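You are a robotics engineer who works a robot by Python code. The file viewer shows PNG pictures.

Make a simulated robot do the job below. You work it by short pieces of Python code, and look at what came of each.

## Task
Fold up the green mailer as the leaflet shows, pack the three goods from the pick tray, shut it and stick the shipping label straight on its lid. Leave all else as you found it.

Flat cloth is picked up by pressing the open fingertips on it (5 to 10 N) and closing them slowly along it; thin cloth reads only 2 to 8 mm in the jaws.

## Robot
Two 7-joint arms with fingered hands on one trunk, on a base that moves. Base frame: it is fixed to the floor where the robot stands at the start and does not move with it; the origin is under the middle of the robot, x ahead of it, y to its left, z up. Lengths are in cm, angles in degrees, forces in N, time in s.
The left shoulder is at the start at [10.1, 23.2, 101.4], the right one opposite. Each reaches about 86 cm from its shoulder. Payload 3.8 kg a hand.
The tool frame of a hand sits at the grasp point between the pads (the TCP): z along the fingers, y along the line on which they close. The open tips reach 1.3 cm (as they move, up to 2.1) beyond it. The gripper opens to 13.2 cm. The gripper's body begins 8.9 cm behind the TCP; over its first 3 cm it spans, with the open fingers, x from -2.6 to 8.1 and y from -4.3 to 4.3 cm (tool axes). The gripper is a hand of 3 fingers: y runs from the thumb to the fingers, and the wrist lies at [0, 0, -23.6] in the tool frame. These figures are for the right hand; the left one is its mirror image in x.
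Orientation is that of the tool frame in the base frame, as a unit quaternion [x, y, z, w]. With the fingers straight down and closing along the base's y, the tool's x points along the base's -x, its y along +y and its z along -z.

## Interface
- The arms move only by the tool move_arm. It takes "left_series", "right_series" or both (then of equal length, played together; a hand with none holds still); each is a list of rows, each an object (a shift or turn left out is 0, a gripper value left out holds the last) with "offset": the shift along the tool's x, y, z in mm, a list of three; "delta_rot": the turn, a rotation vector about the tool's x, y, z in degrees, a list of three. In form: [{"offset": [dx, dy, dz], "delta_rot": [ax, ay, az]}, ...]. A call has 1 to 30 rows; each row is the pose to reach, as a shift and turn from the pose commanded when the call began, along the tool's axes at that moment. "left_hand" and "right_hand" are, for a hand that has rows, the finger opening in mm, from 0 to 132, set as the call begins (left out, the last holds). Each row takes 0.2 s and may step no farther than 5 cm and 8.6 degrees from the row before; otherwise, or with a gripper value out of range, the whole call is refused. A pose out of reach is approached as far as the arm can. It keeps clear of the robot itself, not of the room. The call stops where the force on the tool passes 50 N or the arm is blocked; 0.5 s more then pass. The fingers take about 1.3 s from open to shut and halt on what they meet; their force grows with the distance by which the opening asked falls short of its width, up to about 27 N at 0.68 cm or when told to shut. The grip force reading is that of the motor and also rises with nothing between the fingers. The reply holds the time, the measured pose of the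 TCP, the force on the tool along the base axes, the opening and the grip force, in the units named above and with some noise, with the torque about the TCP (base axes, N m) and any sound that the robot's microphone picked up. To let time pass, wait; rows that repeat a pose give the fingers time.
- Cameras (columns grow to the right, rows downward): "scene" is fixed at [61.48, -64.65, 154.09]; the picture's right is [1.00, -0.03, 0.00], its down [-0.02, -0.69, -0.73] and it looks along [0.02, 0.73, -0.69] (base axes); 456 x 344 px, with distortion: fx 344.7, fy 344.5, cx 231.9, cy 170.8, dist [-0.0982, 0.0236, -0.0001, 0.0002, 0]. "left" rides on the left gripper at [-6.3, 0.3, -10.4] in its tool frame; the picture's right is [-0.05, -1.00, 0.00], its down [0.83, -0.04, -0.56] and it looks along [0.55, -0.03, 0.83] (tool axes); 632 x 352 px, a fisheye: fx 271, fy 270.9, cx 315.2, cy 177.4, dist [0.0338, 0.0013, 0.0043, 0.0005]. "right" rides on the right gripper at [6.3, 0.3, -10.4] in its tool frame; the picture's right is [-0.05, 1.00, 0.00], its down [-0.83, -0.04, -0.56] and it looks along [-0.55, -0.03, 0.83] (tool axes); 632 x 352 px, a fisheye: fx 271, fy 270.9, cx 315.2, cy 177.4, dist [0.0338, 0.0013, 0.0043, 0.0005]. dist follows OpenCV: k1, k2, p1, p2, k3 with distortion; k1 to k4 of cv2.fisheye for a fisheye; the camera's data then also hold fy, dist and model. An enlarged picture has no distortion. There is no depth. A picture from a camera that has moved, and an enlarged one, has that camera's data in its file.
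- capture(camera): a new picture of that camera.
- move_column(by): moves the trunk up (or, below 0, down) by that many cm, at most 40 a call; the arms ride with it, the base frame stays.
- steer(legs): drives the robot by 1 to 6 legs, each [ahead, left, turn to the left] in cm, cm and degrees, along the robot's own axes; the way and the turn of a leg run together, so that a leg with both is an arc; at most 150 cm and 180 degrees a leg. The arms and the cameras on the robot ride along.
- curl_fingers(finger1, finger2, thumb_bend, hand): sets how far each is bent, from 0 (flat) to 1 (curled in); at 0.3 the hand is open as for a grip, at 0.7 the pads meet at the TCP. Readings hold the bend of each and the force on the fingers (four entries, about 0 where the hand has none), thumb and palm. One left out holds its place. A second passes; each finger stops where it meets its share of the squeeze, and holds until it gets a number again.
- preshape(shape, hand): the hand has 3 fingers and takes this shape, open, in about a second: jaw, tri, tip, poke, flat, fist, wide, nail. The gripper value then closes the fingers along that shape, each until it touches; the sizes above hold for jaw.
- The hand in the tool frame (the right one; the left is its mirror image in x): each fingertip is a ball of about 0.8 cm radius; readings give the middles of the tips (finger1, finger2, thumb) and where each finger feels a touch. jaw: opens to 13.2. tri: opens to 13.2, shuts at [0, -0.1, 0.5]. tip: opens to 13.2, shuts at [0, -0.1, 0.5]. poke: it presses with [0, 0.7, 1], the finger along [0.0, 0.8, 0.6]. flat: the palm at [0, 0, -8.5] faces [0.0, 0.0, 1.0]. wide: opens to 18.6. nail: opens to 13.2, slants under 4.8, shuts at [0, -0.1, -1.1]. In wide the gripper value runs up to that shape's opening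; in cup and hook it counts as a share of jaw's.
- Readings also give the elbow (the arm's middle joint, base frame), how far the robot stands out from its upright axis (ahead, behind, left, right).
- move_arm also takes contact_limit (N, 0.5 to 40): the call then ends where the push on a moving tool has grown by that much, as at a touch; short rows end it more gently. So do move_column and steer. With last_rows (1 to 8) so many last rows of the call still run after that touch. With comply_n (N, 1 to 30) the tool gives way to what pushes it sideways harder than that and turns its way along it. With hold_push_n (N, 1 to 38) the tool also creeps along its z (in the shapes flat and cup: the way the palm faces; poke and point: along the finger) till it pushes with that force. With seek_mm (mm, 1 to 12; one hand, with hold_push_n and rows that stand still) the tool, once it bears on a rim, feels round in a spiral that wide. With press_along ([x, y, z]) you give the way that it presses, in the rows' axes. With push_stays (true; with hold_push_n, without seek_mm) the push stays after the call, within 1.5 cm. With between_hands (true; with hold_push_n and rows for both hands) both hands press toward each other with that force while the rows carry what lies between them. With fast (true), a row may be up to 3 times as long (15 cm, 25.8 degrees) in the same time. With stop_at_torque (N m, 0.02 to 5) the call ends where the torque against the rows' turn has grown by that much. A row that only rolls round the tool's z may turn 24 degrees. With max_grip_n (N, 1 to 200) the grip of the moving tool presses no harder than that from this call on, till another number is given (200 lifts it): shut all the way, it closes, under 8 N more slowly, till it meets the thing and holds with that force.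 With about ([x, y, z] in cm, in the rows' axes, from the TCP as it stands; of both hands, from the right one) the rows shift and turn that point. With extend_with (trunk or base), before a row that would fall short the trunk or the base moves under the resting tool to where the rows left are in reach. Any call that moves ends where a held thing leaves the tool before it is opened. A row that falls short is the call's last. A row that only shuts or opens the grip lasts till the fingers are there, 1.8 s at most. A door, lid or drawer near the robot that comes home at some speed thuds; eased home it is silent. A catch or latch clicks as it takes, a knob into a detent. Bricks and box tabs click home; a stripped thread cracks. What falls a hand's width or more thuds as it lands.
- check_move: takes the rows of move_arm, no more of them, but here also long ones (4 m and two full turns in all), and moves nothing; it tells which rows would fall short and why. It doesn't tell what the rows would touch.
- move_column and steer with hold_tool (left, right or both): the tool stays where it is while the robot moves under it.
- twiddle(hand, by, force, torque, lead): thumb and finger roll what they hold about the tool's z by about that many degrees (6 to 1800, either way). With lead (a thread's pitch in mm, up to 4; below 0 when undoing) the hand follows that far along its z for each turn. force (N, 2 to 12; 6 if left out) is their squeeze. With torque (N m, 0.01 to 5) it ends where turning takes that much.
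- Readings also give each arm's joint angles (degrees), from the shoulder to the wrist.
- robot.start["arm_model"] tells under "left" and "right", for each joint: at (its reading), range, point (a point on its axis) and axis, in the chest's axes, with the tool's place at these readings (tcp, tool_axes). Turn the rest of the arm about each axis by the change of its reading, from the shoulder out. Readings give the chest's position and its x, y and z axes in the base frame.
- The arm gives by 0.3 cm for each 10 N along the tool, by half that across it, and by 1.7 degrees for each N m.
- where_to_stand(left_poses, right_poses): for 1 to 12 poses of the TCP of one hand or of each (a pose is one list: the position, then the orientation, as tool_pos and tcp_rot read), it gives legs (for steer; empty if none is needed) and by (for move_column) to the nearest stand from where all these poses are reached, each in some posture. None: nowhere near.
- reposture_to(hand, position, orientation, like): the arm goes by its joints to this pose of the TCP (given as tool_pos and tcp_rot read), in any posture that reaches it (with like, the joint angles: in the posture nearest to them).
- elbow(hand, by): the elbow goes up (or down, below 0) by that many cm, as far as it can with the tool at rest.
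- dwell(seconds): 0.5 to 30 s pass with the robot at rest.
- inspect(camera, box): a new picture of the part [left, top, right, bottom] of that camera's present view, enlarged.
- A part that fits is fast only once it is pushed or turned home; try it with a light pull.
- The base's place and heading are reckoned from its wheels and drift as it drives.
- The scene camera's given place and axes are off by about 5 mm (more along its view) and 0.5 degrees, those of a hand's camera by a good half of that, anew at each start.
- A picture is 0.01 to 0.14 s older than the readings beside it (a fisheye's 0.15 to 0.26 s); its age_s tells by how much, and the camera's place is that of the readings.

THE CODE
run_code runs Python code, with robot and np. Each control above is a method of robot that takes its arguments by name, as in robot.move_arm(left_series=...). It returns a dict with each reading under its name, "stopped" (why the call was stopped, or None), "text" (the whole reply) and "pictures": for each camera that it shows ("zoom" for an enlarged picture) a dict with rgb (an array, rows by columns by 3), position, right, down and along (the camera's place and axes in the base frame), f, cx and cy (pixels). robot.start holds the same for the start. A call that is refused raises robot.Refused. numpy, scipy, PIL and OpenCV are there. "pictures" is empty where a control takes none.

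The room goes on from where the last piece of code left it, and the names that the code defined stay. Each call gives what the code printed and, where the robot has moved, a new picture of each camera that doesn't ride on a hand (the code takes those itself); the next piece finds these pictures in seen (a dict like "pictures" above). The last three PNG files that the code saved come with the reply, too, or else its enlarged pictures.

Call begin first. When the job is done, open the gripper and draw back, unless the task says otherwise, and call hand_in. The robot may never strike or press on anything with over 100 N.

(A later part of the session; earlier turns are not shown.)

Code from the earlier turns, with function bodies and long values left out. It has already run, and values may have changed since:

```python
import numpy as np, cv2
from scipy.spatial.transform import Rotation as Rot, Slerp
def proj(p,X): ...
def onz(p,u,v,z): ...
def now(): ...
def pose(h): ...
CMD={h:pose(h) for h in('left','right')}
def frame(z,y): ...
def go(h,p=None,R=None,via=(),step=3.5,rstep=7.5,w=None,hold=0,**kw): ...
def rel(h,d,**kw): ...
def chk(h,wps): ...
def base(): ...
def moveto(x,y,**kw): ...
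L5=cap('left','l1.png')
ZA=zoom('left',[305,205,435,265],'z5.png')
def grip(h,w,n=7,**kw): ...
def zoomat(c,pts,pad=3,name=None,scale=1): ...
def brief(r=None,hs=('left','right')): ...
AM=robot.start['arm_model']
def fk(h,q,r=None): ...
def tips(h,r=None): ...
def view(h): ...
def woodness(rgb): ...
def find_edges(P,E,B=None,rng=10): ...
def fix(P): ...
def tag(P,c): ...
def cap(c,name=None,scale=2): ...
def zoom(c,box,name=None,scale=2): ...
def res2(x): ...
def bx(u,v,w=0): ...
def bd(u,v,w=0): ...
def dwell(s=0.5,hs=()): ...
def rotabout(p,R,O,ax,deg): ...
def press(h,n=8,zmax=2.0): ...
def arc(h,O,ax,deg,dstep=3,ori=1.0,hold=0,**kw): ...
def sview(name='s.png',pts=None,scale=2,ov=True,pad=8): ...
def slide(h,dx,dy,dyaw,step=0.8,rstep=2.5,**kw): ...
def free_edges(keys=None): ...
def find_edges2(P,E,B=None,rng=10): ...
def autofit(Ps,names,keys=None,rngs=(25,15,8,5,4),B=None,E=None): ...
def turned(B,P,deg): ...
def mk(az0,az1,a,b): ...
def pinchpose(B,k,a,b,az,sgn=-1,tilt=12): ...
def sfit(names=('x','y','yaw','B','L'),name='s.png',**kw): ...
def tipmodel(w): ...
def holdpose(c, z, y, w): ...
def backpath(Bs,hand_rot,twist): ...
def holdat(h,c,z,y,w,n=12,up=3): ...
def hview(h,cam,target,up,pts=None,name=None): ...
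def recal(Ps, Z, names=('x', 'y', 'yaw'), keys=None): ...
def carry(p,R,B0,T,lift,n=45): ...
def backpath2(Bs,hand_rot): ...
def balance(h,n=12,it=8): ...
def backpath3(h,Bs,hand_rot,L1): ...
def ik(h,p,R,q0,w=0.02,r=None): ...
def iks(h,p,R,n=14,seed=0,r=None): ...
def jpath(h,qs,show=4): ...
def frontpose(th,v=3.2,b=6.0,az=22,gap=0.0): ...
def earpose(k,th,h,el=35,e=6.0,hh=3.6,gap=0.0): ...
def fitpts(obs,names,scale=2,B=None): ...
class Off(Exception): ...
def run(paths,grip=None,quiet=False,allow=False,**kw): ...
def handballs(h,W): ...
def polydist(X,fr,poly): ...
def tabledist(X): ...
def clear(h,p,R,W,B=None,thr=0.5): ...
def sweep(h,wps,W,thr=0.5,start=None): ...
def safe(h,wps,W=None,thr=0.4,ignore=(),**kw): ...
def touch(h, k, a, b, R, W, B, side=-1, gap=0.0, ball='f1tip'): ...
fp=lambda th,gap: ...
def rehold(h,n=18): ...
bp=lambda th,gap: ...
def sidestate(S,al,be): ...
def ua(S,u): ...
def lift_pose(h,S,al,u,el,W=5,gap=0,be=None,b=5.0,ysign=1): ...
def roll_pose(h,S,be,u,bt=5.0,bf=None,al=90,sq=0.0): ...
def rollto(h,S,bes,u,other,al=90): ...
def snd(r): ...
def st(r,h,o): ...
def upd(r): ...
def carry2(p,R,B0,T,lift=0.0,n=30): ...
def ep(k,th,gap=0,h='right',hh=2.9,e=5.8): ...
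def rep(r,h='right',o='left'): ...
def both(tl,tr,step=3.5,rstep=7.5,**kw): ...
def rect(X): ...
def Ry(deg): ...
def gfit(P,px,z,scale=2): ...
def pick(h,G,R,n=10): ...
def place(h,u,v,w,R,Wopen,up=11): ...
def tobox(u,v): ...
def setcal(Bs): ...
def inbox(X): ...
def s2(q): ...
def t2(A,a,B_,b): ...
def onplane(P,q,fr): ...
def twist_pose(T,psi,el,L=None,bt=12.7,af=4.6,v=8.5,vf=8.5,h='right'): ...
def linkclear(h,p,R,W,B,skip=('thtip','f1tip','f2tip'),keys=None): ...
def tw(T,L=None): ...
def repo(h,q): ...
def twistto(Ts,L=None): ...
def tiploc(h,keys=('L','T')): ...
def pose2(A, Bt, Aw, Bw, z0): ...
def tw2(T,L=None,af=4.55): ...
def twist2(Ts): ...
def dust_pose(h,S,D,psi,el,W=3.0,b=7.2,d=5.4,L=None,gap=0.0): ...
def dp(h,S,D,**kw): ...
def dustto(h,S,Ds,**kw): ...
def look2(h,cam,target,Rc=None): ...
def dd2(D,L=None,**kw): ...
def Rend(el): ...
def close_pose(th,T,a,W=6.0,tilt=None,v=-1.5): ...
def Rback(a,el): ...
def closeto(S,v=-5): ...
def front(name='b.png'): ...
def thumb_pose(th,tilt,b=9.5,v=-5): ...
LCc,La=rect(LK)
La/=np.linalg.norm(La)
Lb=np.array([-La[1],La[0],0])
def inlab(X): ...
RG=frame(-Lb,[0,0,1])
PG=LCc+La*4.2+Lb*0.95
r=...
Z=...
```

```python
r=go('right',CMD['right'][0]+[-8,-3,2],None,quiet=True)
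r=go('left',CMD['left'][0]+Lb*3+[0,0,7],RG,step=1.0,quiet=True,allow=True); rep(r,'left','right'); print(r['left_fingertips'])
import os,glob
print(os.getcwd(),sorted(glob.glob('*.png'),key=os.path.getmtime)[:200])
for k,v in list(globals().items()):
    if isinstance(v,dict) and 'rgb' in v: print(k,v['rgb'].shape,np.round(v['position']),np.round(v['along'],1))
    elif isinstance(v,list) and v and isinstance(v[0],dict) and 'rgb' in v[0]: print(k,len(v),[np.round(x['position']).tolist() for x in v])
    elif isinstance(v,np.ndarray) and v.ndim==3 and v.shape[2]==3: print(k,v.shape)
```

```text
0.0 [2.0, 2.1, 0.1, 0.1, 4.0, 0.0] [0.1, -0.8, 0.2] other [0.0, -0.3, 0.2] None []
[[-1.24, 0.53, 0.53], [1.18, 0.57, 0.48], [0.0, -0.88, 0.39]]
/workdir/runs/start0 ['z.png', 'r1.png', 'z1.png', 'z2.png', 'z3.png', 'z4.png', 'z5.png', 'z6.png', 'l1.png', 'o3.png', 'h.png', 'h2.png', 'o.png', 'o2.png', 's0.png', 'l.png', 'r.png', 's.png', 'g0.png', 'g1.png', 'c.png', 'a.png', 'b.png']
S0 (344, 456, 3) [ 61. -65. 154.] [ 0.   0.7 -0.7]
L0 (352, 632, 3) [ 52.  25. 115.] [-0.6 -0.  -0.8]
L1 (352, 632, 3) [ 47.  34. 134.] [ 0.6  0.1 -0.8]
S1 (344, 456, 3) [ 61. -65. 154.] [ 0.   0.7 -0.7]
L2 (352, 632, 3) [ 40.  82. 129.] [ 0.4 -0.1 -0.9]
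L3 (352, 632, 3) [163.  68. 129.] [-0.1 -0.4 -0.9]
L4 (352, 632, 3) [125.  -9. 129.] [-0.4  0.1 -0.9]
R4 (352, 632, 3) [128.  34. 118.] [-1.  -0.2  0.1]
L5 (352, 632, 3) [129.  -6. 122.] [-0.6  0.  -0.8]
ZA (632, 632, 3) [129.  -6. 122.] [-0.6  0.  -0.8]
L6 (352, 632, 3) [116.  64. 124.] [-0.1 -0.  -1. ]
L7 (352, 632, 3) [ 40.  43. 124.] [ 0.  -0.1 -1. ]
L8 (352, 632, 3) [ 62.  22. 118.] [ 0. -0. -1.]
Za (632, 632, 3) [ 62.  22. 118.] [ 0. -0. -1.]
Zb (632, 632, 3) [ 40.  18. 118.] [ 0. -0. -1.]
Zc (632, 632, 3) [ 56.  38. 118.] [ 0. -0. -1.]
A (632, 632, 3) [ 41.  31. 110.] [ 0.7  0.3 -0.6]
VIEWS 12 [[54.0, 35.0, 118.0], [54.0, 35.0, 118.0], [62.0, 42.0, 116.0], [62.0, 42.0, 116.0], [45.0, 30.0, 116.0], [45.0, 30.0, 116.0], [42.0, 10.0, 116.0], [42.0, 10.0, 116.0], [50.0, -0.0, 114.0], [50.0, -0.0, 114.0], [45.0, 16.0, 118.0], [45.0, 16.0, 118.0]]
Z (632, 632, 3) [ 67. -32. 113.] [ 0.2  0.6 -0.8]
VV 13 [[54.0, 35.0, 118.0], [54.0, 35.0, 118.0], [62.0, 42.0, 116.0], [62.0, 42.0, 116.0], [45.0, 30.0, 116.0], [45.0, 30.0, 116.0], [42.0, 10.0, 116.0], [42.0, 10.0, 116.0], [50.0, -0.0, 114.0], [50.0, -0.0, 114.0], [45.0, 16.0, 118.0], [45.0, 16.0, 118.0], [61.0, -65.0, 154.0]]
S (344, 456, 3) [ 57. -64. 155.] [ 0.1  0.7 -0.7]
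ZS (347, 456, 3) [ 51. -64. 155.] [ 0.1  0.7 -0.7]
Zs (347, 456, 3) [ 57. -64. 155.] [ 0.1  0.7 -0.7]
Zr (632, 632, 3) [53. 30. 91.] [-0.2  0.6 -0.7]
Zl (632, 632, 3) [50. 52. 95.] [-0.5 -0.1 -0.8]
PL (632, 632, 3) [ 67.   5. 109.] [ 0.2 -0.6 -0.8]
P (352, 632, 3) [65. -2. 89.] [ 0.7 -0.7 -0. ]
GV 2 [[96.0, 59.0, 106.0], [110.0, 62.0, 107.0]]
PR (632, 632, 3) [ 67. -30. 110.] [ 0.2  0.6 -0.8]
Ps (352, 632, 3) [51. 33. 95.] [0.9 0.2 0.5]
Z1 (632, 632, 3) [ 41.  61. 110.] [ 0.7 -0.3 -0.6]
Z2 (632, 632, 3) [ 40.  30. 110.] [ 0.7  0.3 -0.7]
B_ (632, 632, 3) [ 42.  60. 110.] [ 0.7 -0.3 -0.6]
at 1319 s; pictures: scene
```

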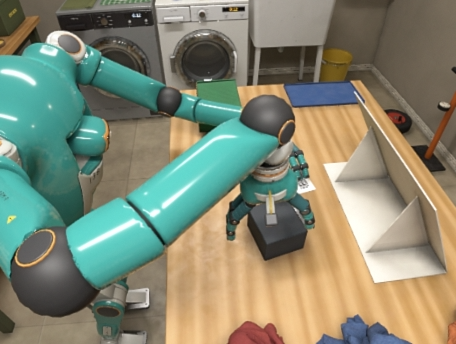

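```python
import inspect as _i, os
print(brief() if callable(brief) else None)
print(sorted(os.listdir('.'))[-60:])
for n in ['ZA','L5','L4','R4']:
    try:
        print(n, globals()[n]['rgb'].shape)
    except Exception as e: print(n,e)
from PIL import Image
Image.fromarray(ZA['rgb']).resize((ZA['rgb'].shape[1]*2,ZA['rgb'].shape[0]*2),Image.LANCZOS).save('za.png')
Image.fromarray(L5['rgb']).resize((L5['rgb'].shape[1]*2,L5['rgb'].shape[0]*2),Image.LANCZOS).save('l5.png')
```

```text
l p [73.24 -7.75 95.91] z [ 0.24 -0.97  0.  ] y [-0.  0.  1.] F [0.1, -0.8, 0.2] w 0.0 g 5.1
r p [ 61.08 -27.97 104.37] z [ 0.09  0.03 -0.99] y [-0.99  0.09 -0.09] F [0.0, -0.3, 0.2] w 12.56 g 0.0
   elb [40.71, 28.75, 96.55] q [66.9, 18.8, -28.1, 54.9, -55.5, 45.9, 94.5]
   elb [33.85, -44.66, 122.53] q [101.4, 75.8, -66.3, 91.2, -80.7, 94.3, 43.1]
None
['.link', '.mark', '.new', '.shown', 'a.png', 'b.png', 'c.png', 'g0.png', 'g1.png', 'h.png', 'h2.png', 'l.png', 'l1.png', 'now.json', 'o.png', 'o2.png', 'o3.png', 'pics', 'printed.txt', 'r.png', 'r1.png', 's.png', 's0.png', 'z.png', 'z1.png', 'z2.png', 'z3.png', 'z4.png', 'z5.png', 'z6.png']
ZA (632, 632, 3)
L5 (352, 632, 3)
L4 (352, 632, 3)
R4 (352, 632, 3)
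at 1319 s; pictures: za.png, l5.png
```

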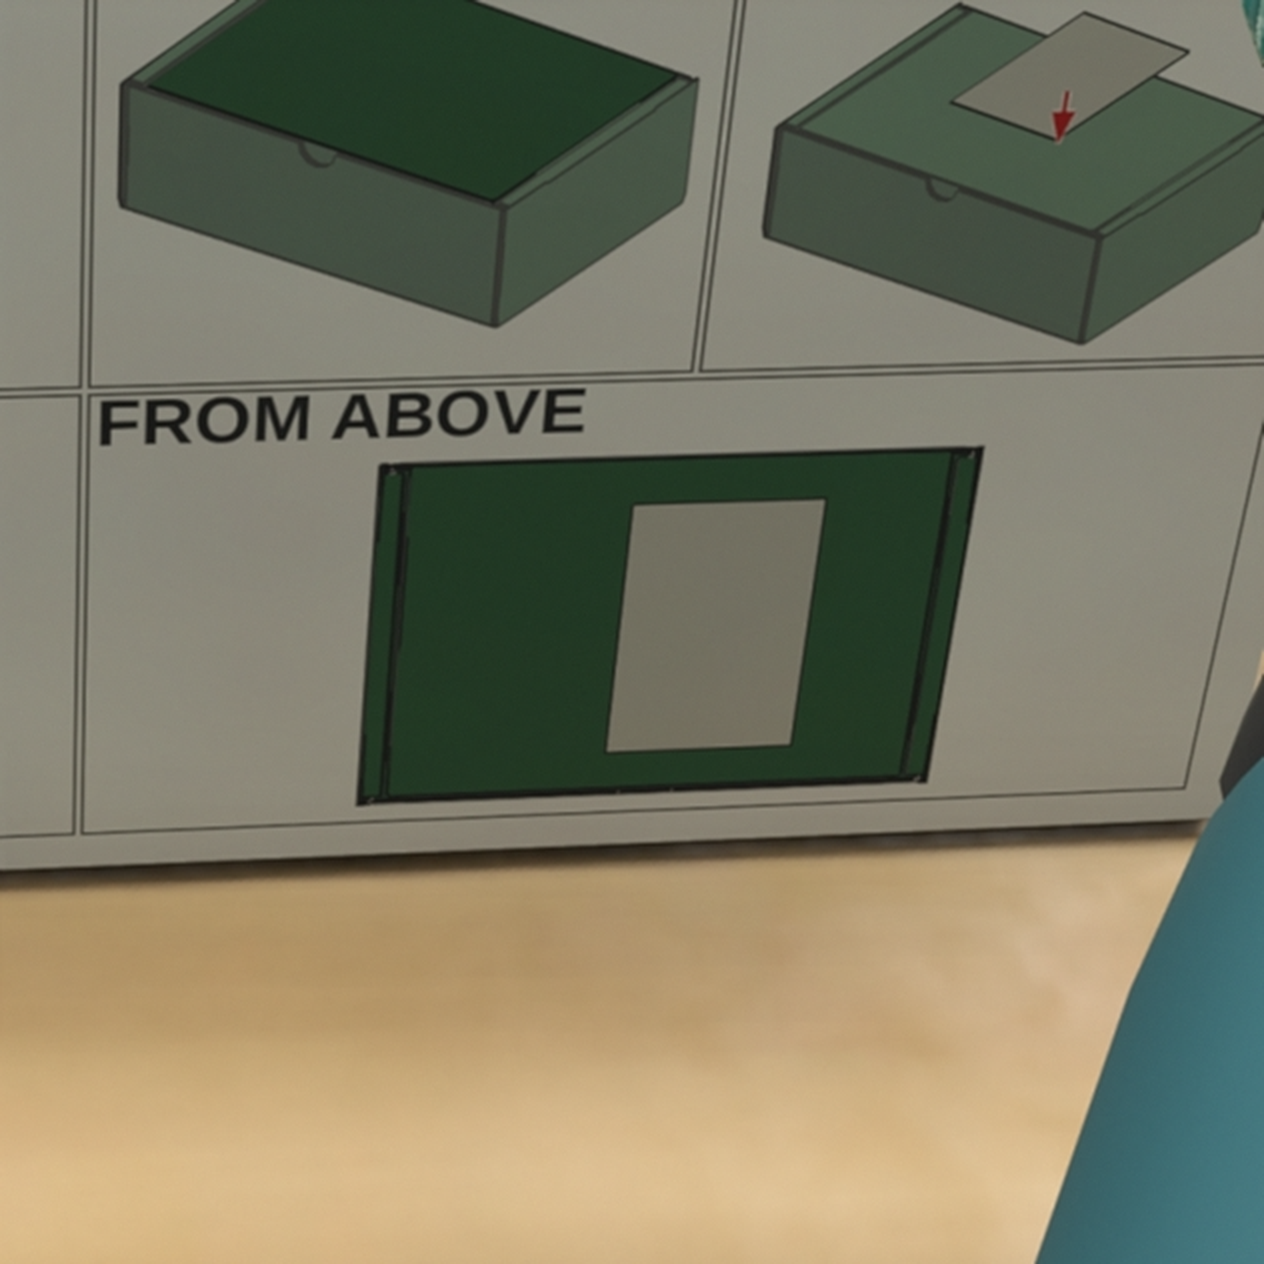

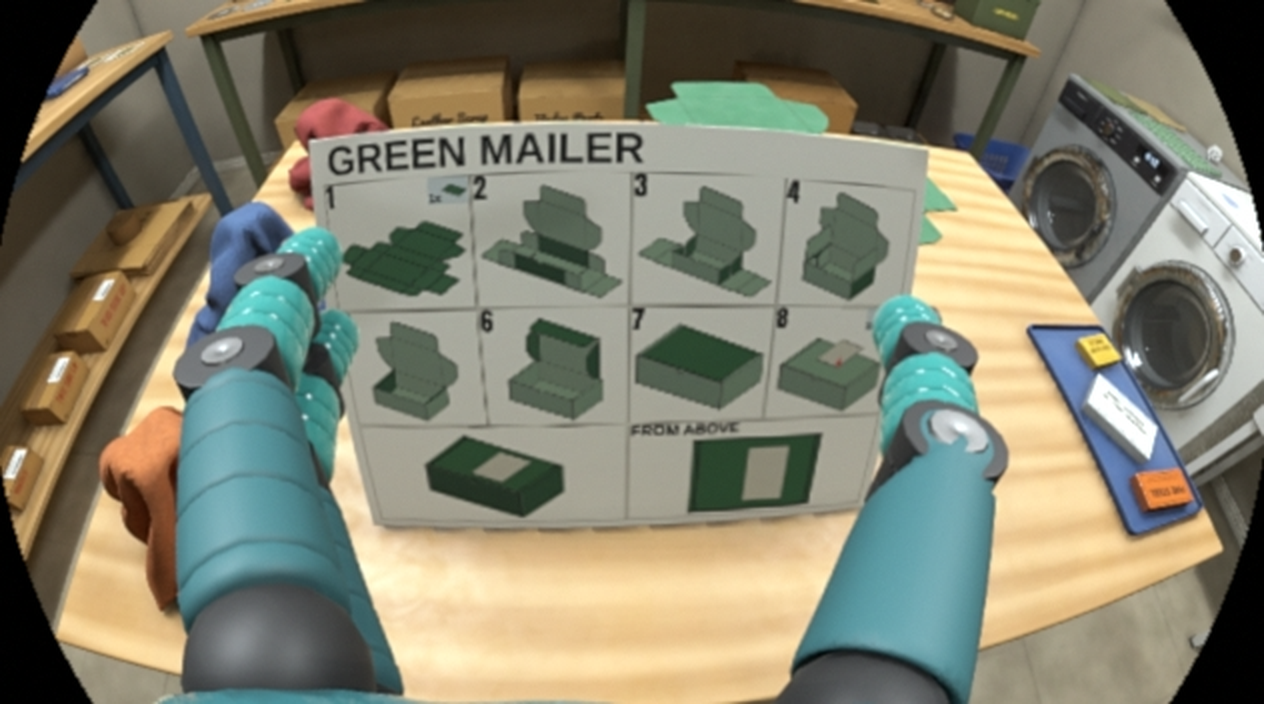

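```python
PR=cap('right','r.png'); PS=cap('scene','s.png')
```

```text
at 1319 s; pictures: r.png, s.png
```

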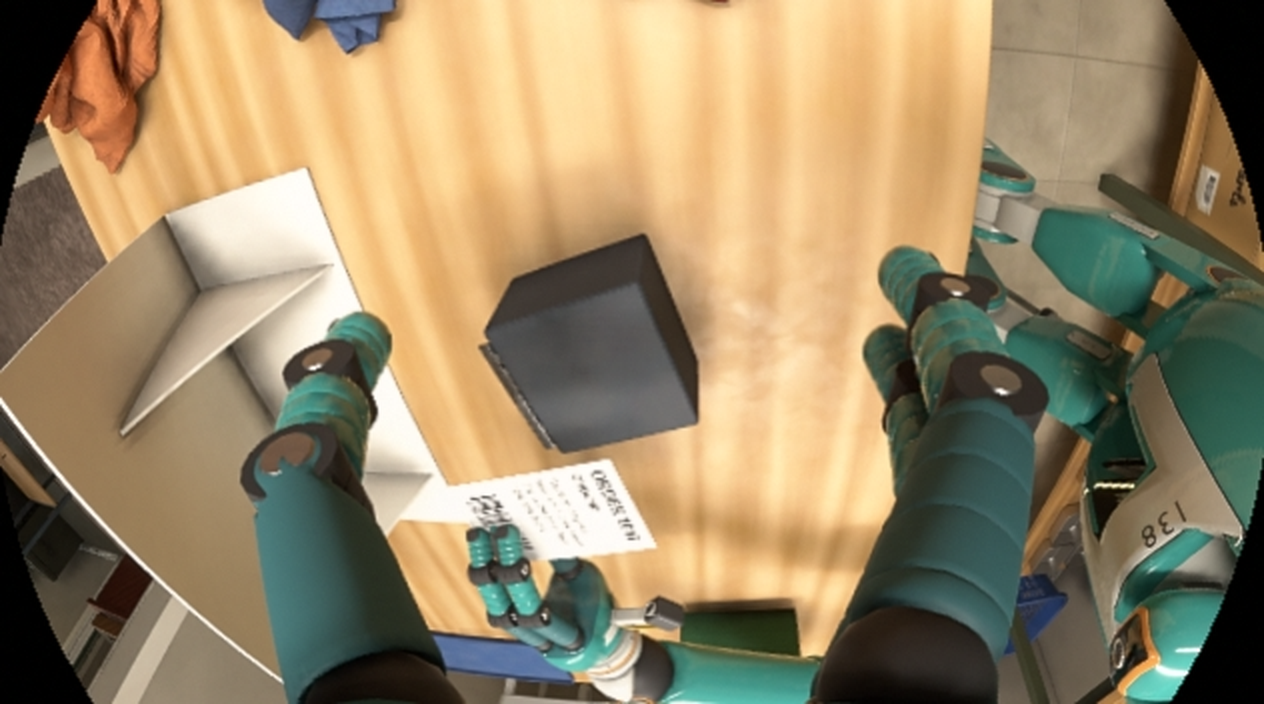

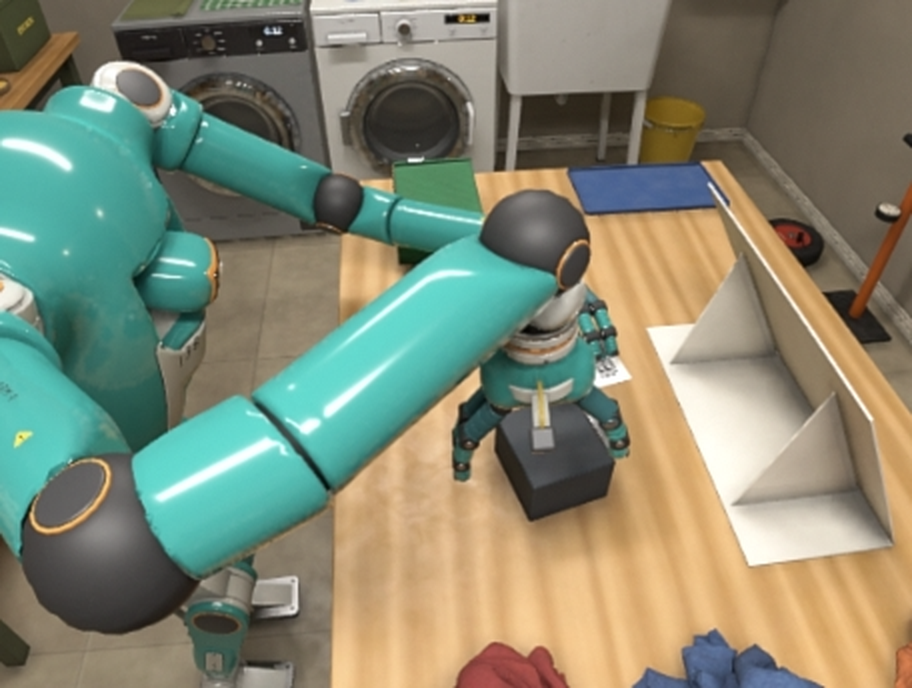

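```python
for j in robot.start['arm_model']['left']['joints'] if 'joints' in robot.start['arm_model']['left'] else []: print(j.get('range'))
r=now(); print(r['text'])
```

```text
t: 1319.0
left_tool_pos: [73.24, -7.75, 95.91]
left_tcp_rot: [0.701, 0.083, 0.085, 0.703]
left_force: [0.1, -0.8, 0.2]
left_ft_torque: [-0.03, -0.02, 0.01]
left_width: 0.0
left_grip_force: 5.1
left_shape: jaw
left_bend: [0.71, 0.71, 0.71]
left_finger forces: [2.0, 2.1, 0.1, 0.1, 4.0, 0.0]
left_fingertips: [[-1.24, 0.53, 0.53], [1.18, 0.57, 0.48], [0.0, -0.88, 0.39]]
left_touch: [[-1.2, 0.1, 0.53], [1.1, -0.09, 0.57], [-0.02, -0.07, 0.4]]
left_joint angles: [66.9, 18.8, -28.1, 54.9, -55.5, 45.9, 94.5]
left_elbow: [40.71, 28.75, 96.55]
right_tool_pos: [61.08, -27.97, 104.37]
right_tcp_rot: [-0.674, 0.737, -0.02, 0.046]
right_force: [0.0, -0.3, 0.2]
right_ft_torque: [0.03, -0.01, -0.04]
right_width: 12.56
right_grip_force: 0.0
right_shape: jaw
right_bend: [0.32, 0.32, 0.32]
right_finger forces: [0.1, 0.1, 0.0, 0.0, 0.0, 0.0]
right_fingertips: [[1.23, 6.94, 0.48], [-1.23, 7.08, 0.63], [0.06, -7.12, 0.38]]
right_joint angles: [101.4, 75.8, -66.3, 91.2, -80.7, 94.3, 43.1]
right_elbow: [33.85, -44.66, 122.53]
left joints allow a turn about the tool's z of: [270.0, -120.0]
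trunk travel left (down, up): [-44.3, 3.9]
robot x, y, heading: [8.13, 3.07, -1.8]
stands out: [67.5, 28.0, 34.4, 53.9]
chest position: [9.55, 3.23, 114.82]
chest axes: [[0.9577, -0.0286, -0.2864], [0.0298, 0.9996, 0.0], [0.2862, -0.0086, 0.9581]]
stops so far: 1
at 1319 s; pictures: none, as the robot has not moved
```

```python
r=rel('left',[0,0,6],step=1.0); print(r['left_finger forces'])
print(AM['left']['range'])
def RP(roll,pitch=0,yaw=0):
    R0=frame([0,-1,0],[0,0,1])
    # roll about tool z so that tool -x goes down; pitch: fingers down
    return Rot.from_euler('z',yaw,degrees=True)*Rot.from_euler('y',-roll,degrees=True)*Rot.from_euler('x',pitch,degrees=True)*R0
print(RP(35,10).as_matrix().round(2))
b=base(); q0=now()['left_joint angles']
def torel(p,stand):  # pose as it would be for the present stand
    return np.array(p)-[stand[0]-b[0],stand[1]-b[1],0]
for stand in [(9.6,45),(5,50),(2,54),(6,56),(10,52),(0,48),(4,60)]:
    out=[]
    for p,R in [([61,43.7,101],RP(0)),([60,43.7,94],RP(35,8)),([66,43.7,95],RP(35,8))]:
        q,e=ik('left',torel(p,stand),R,q0); lim=np.array(AM['left']['range'])
        el=fk('left',q)[2][3]+[stand[0]-b[0],stand[1]-b[1],0]
        print(stand,q.round(0),round(e,2),'mg',round(np.minimum(q-lim[:,0],lim[:,1]-q).min()),'elb',el.round(0))
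```

```text
l p [ 73.26  -7.72 101.9 ] z [ 0.24 -0.97  0.  ] y [-0.  0.  1.] F [-0.1, -0.7, -0.3] w 0.0 g 3.9
   elb [42.33, 30.64, 98.84] q [70.3, 23.6, -31.1, 62.8, -56.8, 41.8, 105.2]
[2.0, 2.1, 0.1, 0.1, 4.1, 0.1]
[[-66.0, 170.0], [-23.0, 147.0], [-147.0, 147.0], [2.0, 144.0], [-164.0, 164.0], [-115.0, 115.0], [-172.0, 172.0]]
[[ 0.82 -0.56  0.1 ]
 [ 0.   -0.17 -0.98]
 [ 0.57  0.81 -0.14]]
(9.6, 45) [ 52.  40. -27.  91. -50.  52. 108.] 0.0 mg 53 elb [37. 84. 95.]
(9.6, 45) [ 46.  38. -27.  95. -63.  49.  76.] 0.0 mg 49 elb [34. 84. 93.]
(9.6, 45) [ 54.  34. -26.  79. -60.  56.  72.] 0.0 mg 57 elb [38. 81. 95.]
(5, 50) [ 62.  32. -30.  77. -52.  54. 105.] 0.0 mg 55 elb [36. 83. 97.]
(5, 50) [ 55.  31. -30.  81. -63.  50.  74.] 0.0 mg 54 elb [34. 84. 94.]
(5, 50) [ 64.  26. -28.  62. -60.  57.  66.] 0.0 mg 49 elb [37. 80. 97.]
(2, 54) [ 68.  25. -31.  64. -52.  56. 102.] 0.0 mg 48 elb [35. 83. 98.]
(2, 54) [ 62.  24. -32.  70. -63.  50.  70.] 0.0 mg 47 elb [33. 84. 95.]
(2, 54) [ 73.  19. -29.  46. -58.  59.  60.] 0.0 mg 42 elb [37. 79. 99.]
(6, 56) [ 64.  26. -34.  77. -55.  48. 107.] 0.0 mg 49 elb [38. 86. 96.]
(6, 56) [ 58.  26. -35.  80. -67.  43.  77.] 0.0 mg 49 elb [36. 87. 94.]
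(6, 56) [ 66.  21. -32.  62. -62.  51.  68.] 0.0 mg 44 elb [39. 83. 97.]
(10, 52) [ 57.  34. -33.  91. -55.  45. 111.] 0.0 mg 53 elb [39. 87. 95.]
(10, 52) [ 51.  33. -34.  94. -69.  42.  81.] 0.0 mg 50 elb [37. 88. 93.]
(10, 52) [ 58.  29. -31.  78. -64.  49.  75.] 0.0 mg 52 elb [40. 84. 94.]
(0, 48) [ 68.  29. -27.  60. -49.  63.  99.] 0.0 mg 52 elb [34. 79. 99.]
(0, 48) [ 61.  28. -27.  66. -59.  58.  66.] 0.0 mg 51 elb [31. 80. 96.]
(0, 48) [ 74.  23. -26.  38. -55.  67.  56.] 0.0 mg 36 elb [ 35.  75. 101.]
(4, 60) [ 69.  20. -34.  66. -55.  49. 104.] 0.0 mg 43 elb [38. 86. 98.]
(4, 60) [ 63.  20. -36.  71. -67.  43.  74.] 0.0 mg 43 elb [35. 87. 95.]
(4, 60) [ 73.  14. -31.  49. -61.  52.  63.] 0.0 mg 37 elb [38. 82. 99.]
at 1321 s; pictures: scene
```

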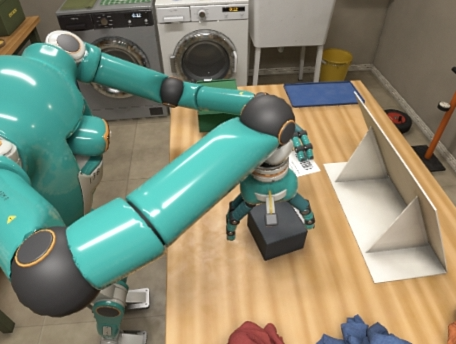

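```python
r=go('left',[61,1.5,102],RP(0),step=1.5,rstep=3); print(r['left_finger forces'])
r=moveto(9.6,45); print(r['left_finger forces']); brief()
PR=cap('right','r.png'); PL=cap('left','l.png')
```

```text
l p [ 61.06   1.68 102.21] z [ 0. -1.  0.] y [-0. -0.  1.] F [-0.2, 1.1, -0.1] w 0.0 g 4.4
   elb [36.51, 41.33, 95.94] q [54.9, 39.1, -26.6, 88.6, -50.6, 53.4, 109.2]
[1.9, 2.2, 0.0, 0.0, 4.1, 0.0]
[9.31, 44.45, -1.7] None [61.8, 28.0, 46.8, 54.0]
[2.1, 2.1, 0.1, 0.0, 4.1, 0.0]
l p [ 62.44  42.44 102.09] z [-0. -1.  0.] y [0. 0. 1.] F [-0.3, 0.4, 0.5] w 0.0 g 4.8
r p [ 62.14  12.91 104.45] z [ 0.09  0.03 -1.  ] y [-0.99  0.09 -0.09] F [0.4, 0.2, 0.2] w 12.56 g 0.1
   elb [38.04, 82.46, 95.84] q [54.9, 39.1, -26.6, 88.4, -50.5, 53.6, 109.1]
   elb [35.33, -3.6, 122.38] q [101.3, 75.8, -66.3, 91.1, -80.7, 94.3, 43.1]
at 1327 s; pictures: scene, r.png, l.png
```

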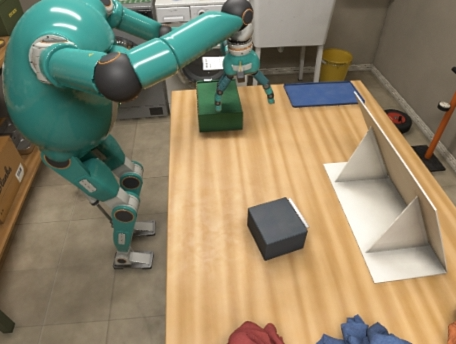

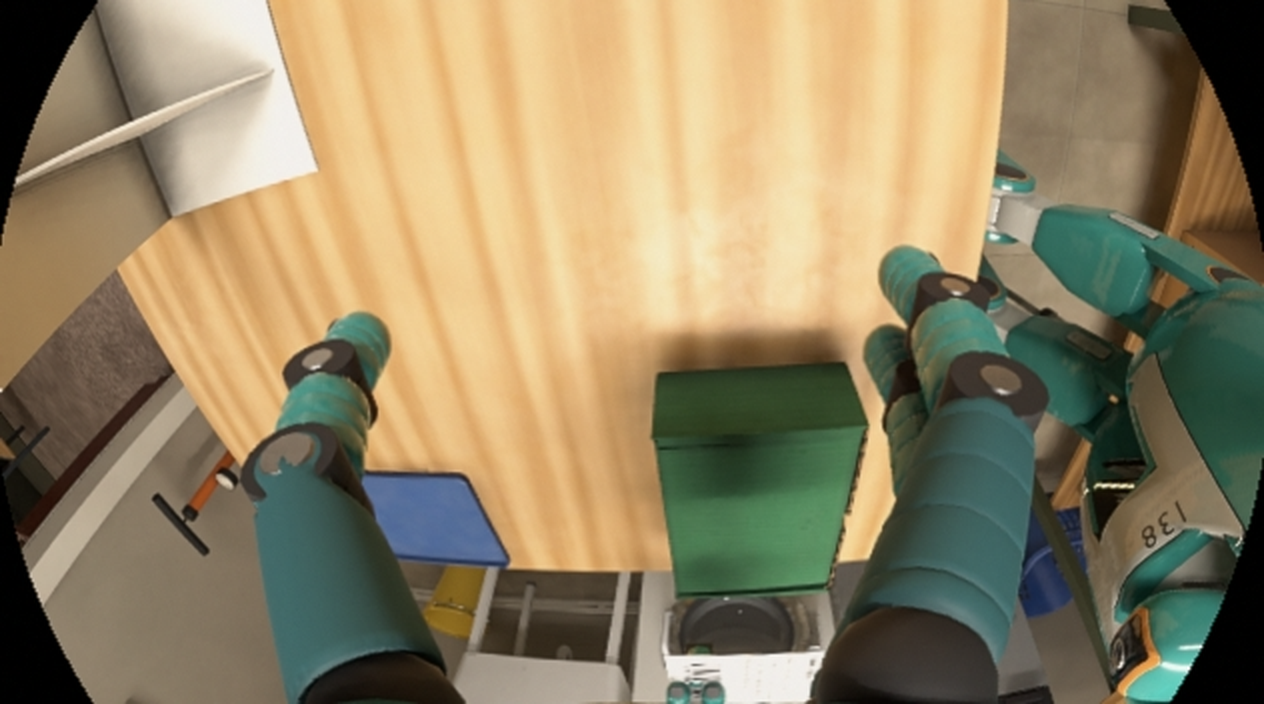

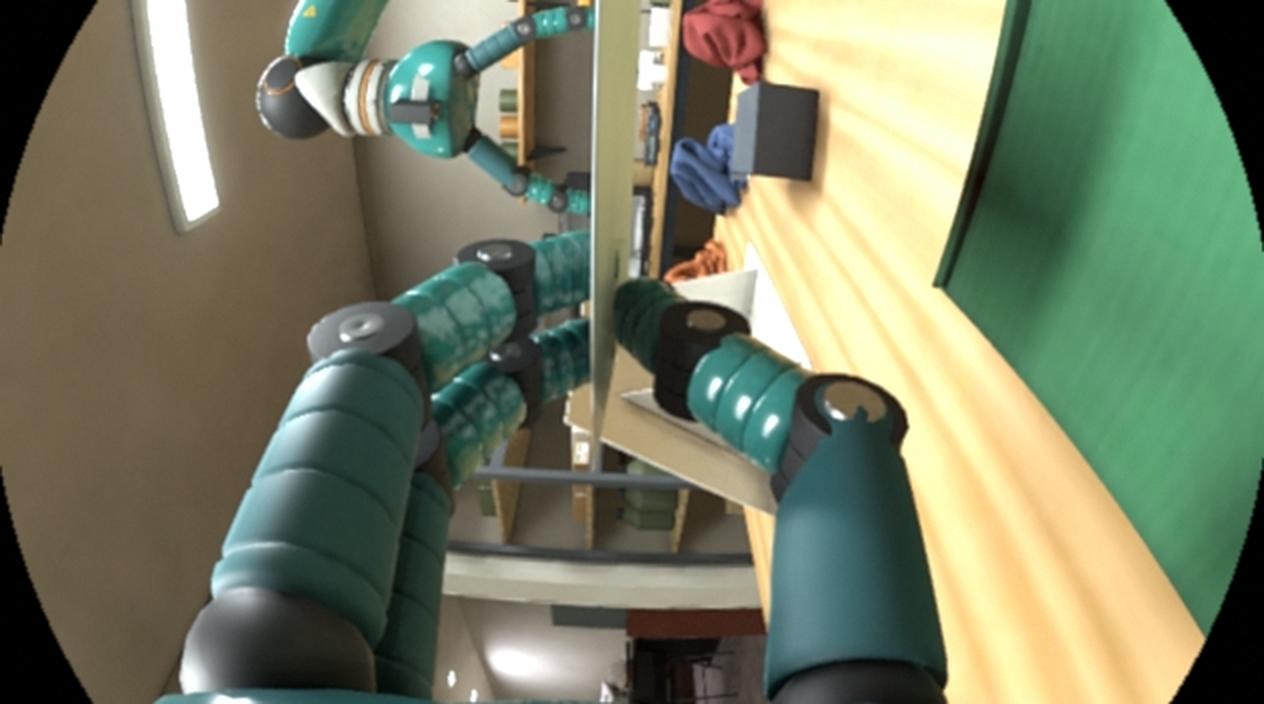

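```python
p,R=look2('right',np.array([57,27,118.]),[57.5,42,99]); print(p,R.as_matrix().round(2))
chk('right',[(p,R)])
H,nm=handballs('right',125); X=R.apply(H[:,:3])+p; print(X.min(0),X.max(0))
```

```text
[ 57.2   34.11 108.13] [[ 0.01 -1.   -0.  ]
 [-1.   -0.01  0.08]
 [-0.08  0.   -1.  ]]
every row is in reach
right fingertips at the last pose, as now bent (base frame): [[50.3, 32.9, 107.5], [50.3, 35.3, 107.6], [64.4, 34.3, 107.7]]
[ 49.79  26.75 107.56] [ 64.7   36.44 131.66]
at 1327 s; pictures: scene
```

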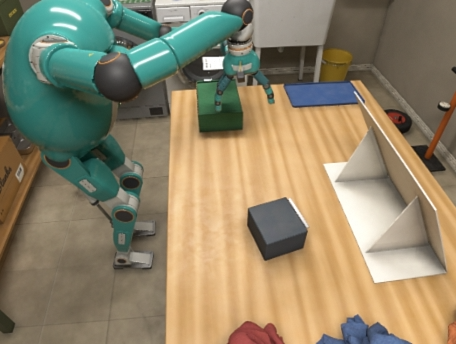

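```python
r=go('right',p,R,via=[([59,24,108.5],R)])
V1=cap('right','r.png'); TL1=pose('left')
p2,R2=look2('right',np.array([47,30,117.]),[57.5,42,99]); print(p2,R2.as_matrix().round(2))
X=R2.apply(H[:,:3])+p2; print(X.min(0),X.max(0)); chk('right',[(p2,R2)])
```

```text
r p [ 57.31  34.24 108.07] z [-0.    0.08 -1.  ] y [-1. -0. -0.] F [0.9, 0.3, -0.1] w 12.56 g 0.0
   elb [42.74, 7.26, 124.77] q [112.1, 53.4, -65.6, 93.7, -73.6, 98.4, 65.8]
[ 52.24  35.63 107.58] [[-0.25 -0.91  0.33]
 [-0.97  0.25 -0.04]
 [-0.05 -0.32 -0.94]]
[ 44.54  29.8  104.65] [ 59.21  39.32 129.87]
every row is in reach
right fingertips at the last pose, as now bent (base frame): [[45.8, 36.3, 104.7], [46.4, 38.6, 104.7], [58.9, 33.9, 109.5]]
at 1329 s; pictures: scene, r.png
```

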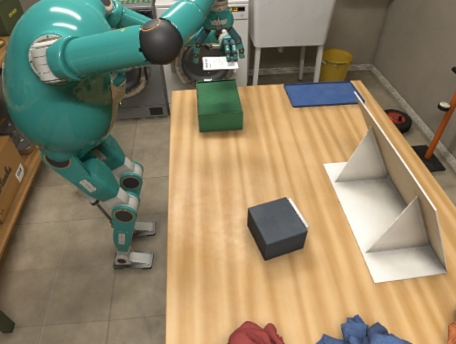

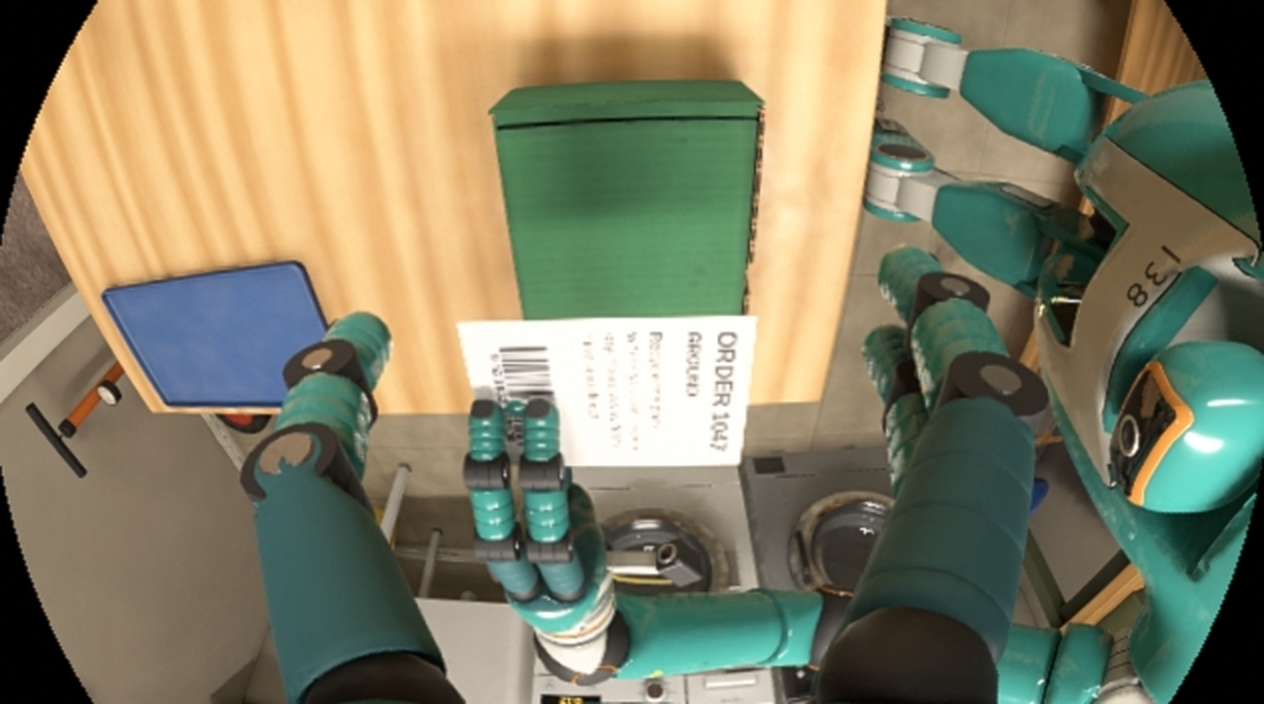

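```python
Z1=zoom('right',[200,130,400,330],'z1.png')
r=go('right',p2+[0,-1,1],R2)
V2=cap('right','r.png'); TL2=pose('left')
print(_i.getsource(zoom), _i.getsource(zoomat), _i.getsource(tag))
```

```text
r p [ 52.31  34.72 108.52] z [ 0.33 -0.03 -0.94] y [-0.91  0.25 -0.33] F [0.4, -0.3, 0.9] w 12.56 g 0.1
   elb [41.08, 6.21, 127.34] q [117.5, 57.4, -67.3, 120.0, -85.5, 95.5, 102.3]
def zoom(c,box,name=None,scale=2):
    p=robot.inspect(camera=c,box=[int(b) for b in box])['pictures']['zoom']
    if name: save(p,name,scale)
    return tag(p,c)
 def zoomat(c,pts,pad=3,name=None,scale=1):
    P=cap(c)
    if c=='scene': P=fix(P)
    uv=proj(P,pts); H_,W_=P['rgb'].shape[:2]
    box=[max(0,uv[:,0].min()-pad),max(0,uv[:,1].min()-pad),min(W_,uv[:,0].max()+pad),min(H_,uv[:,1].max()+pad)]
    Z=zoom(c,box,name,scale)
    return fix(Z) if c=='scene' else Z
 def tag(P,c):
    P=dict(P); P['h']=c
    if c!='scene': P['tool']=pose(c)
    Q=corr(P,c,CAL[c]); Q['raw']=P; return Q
at 1331 s; pictures: scene, z1.png, r.png
```

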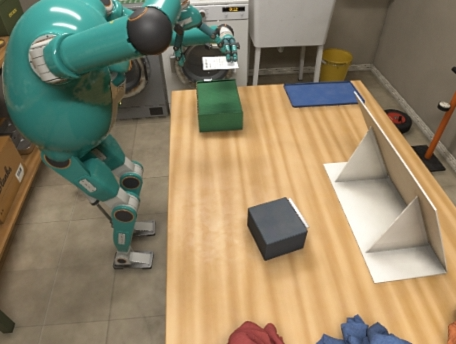

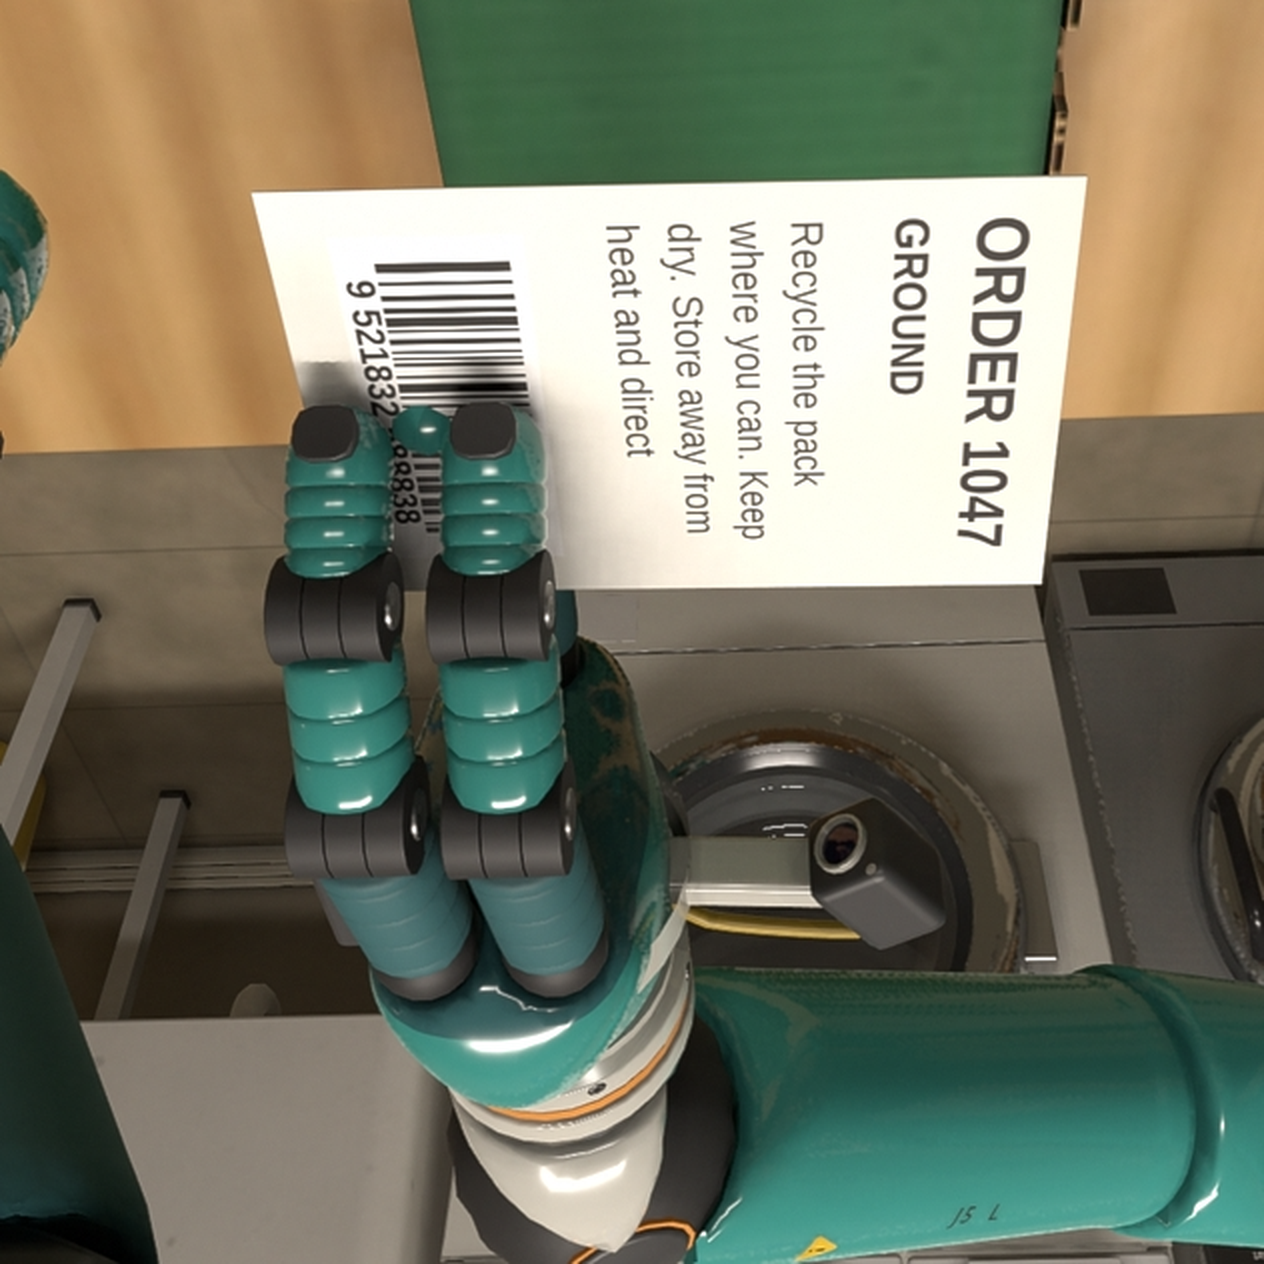

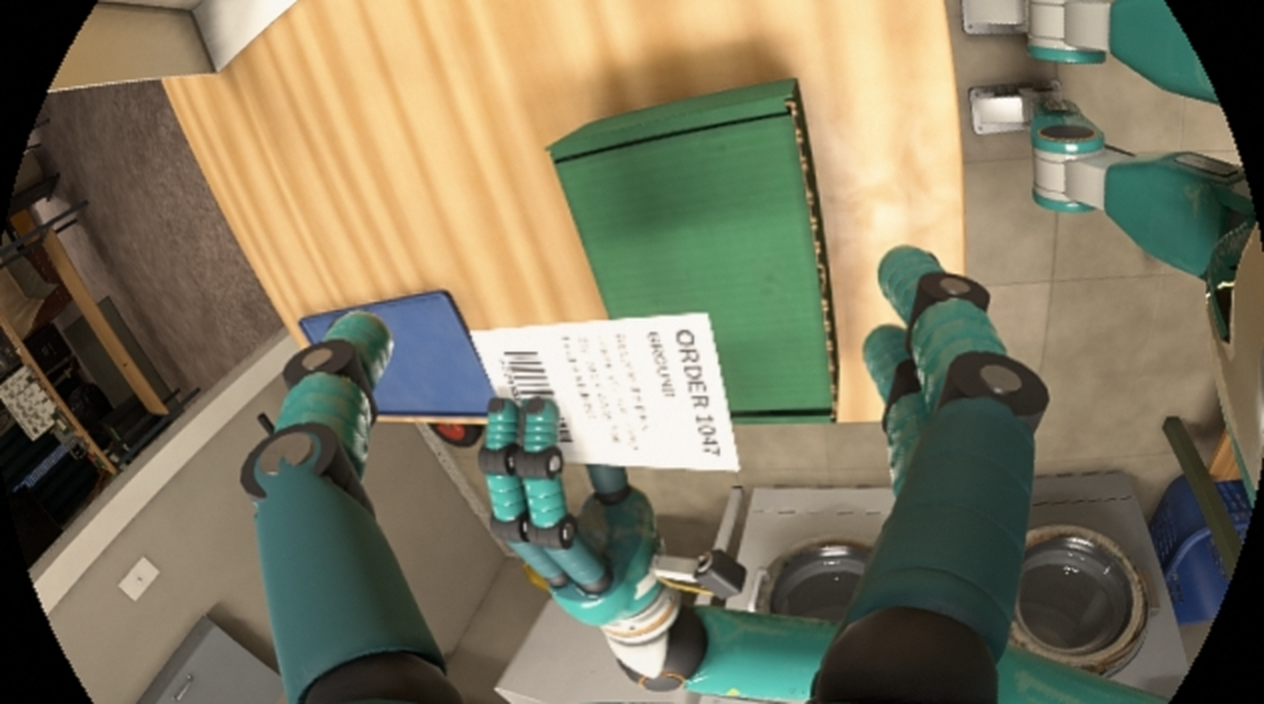

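```python
Z2=zoom('right',[200,130,400,330],'z2.png')
ZB=zoom('right',[240,20,450,230],'z3.png')
```

```text
at 1331 s; pictures: z2.png, z3.png
```

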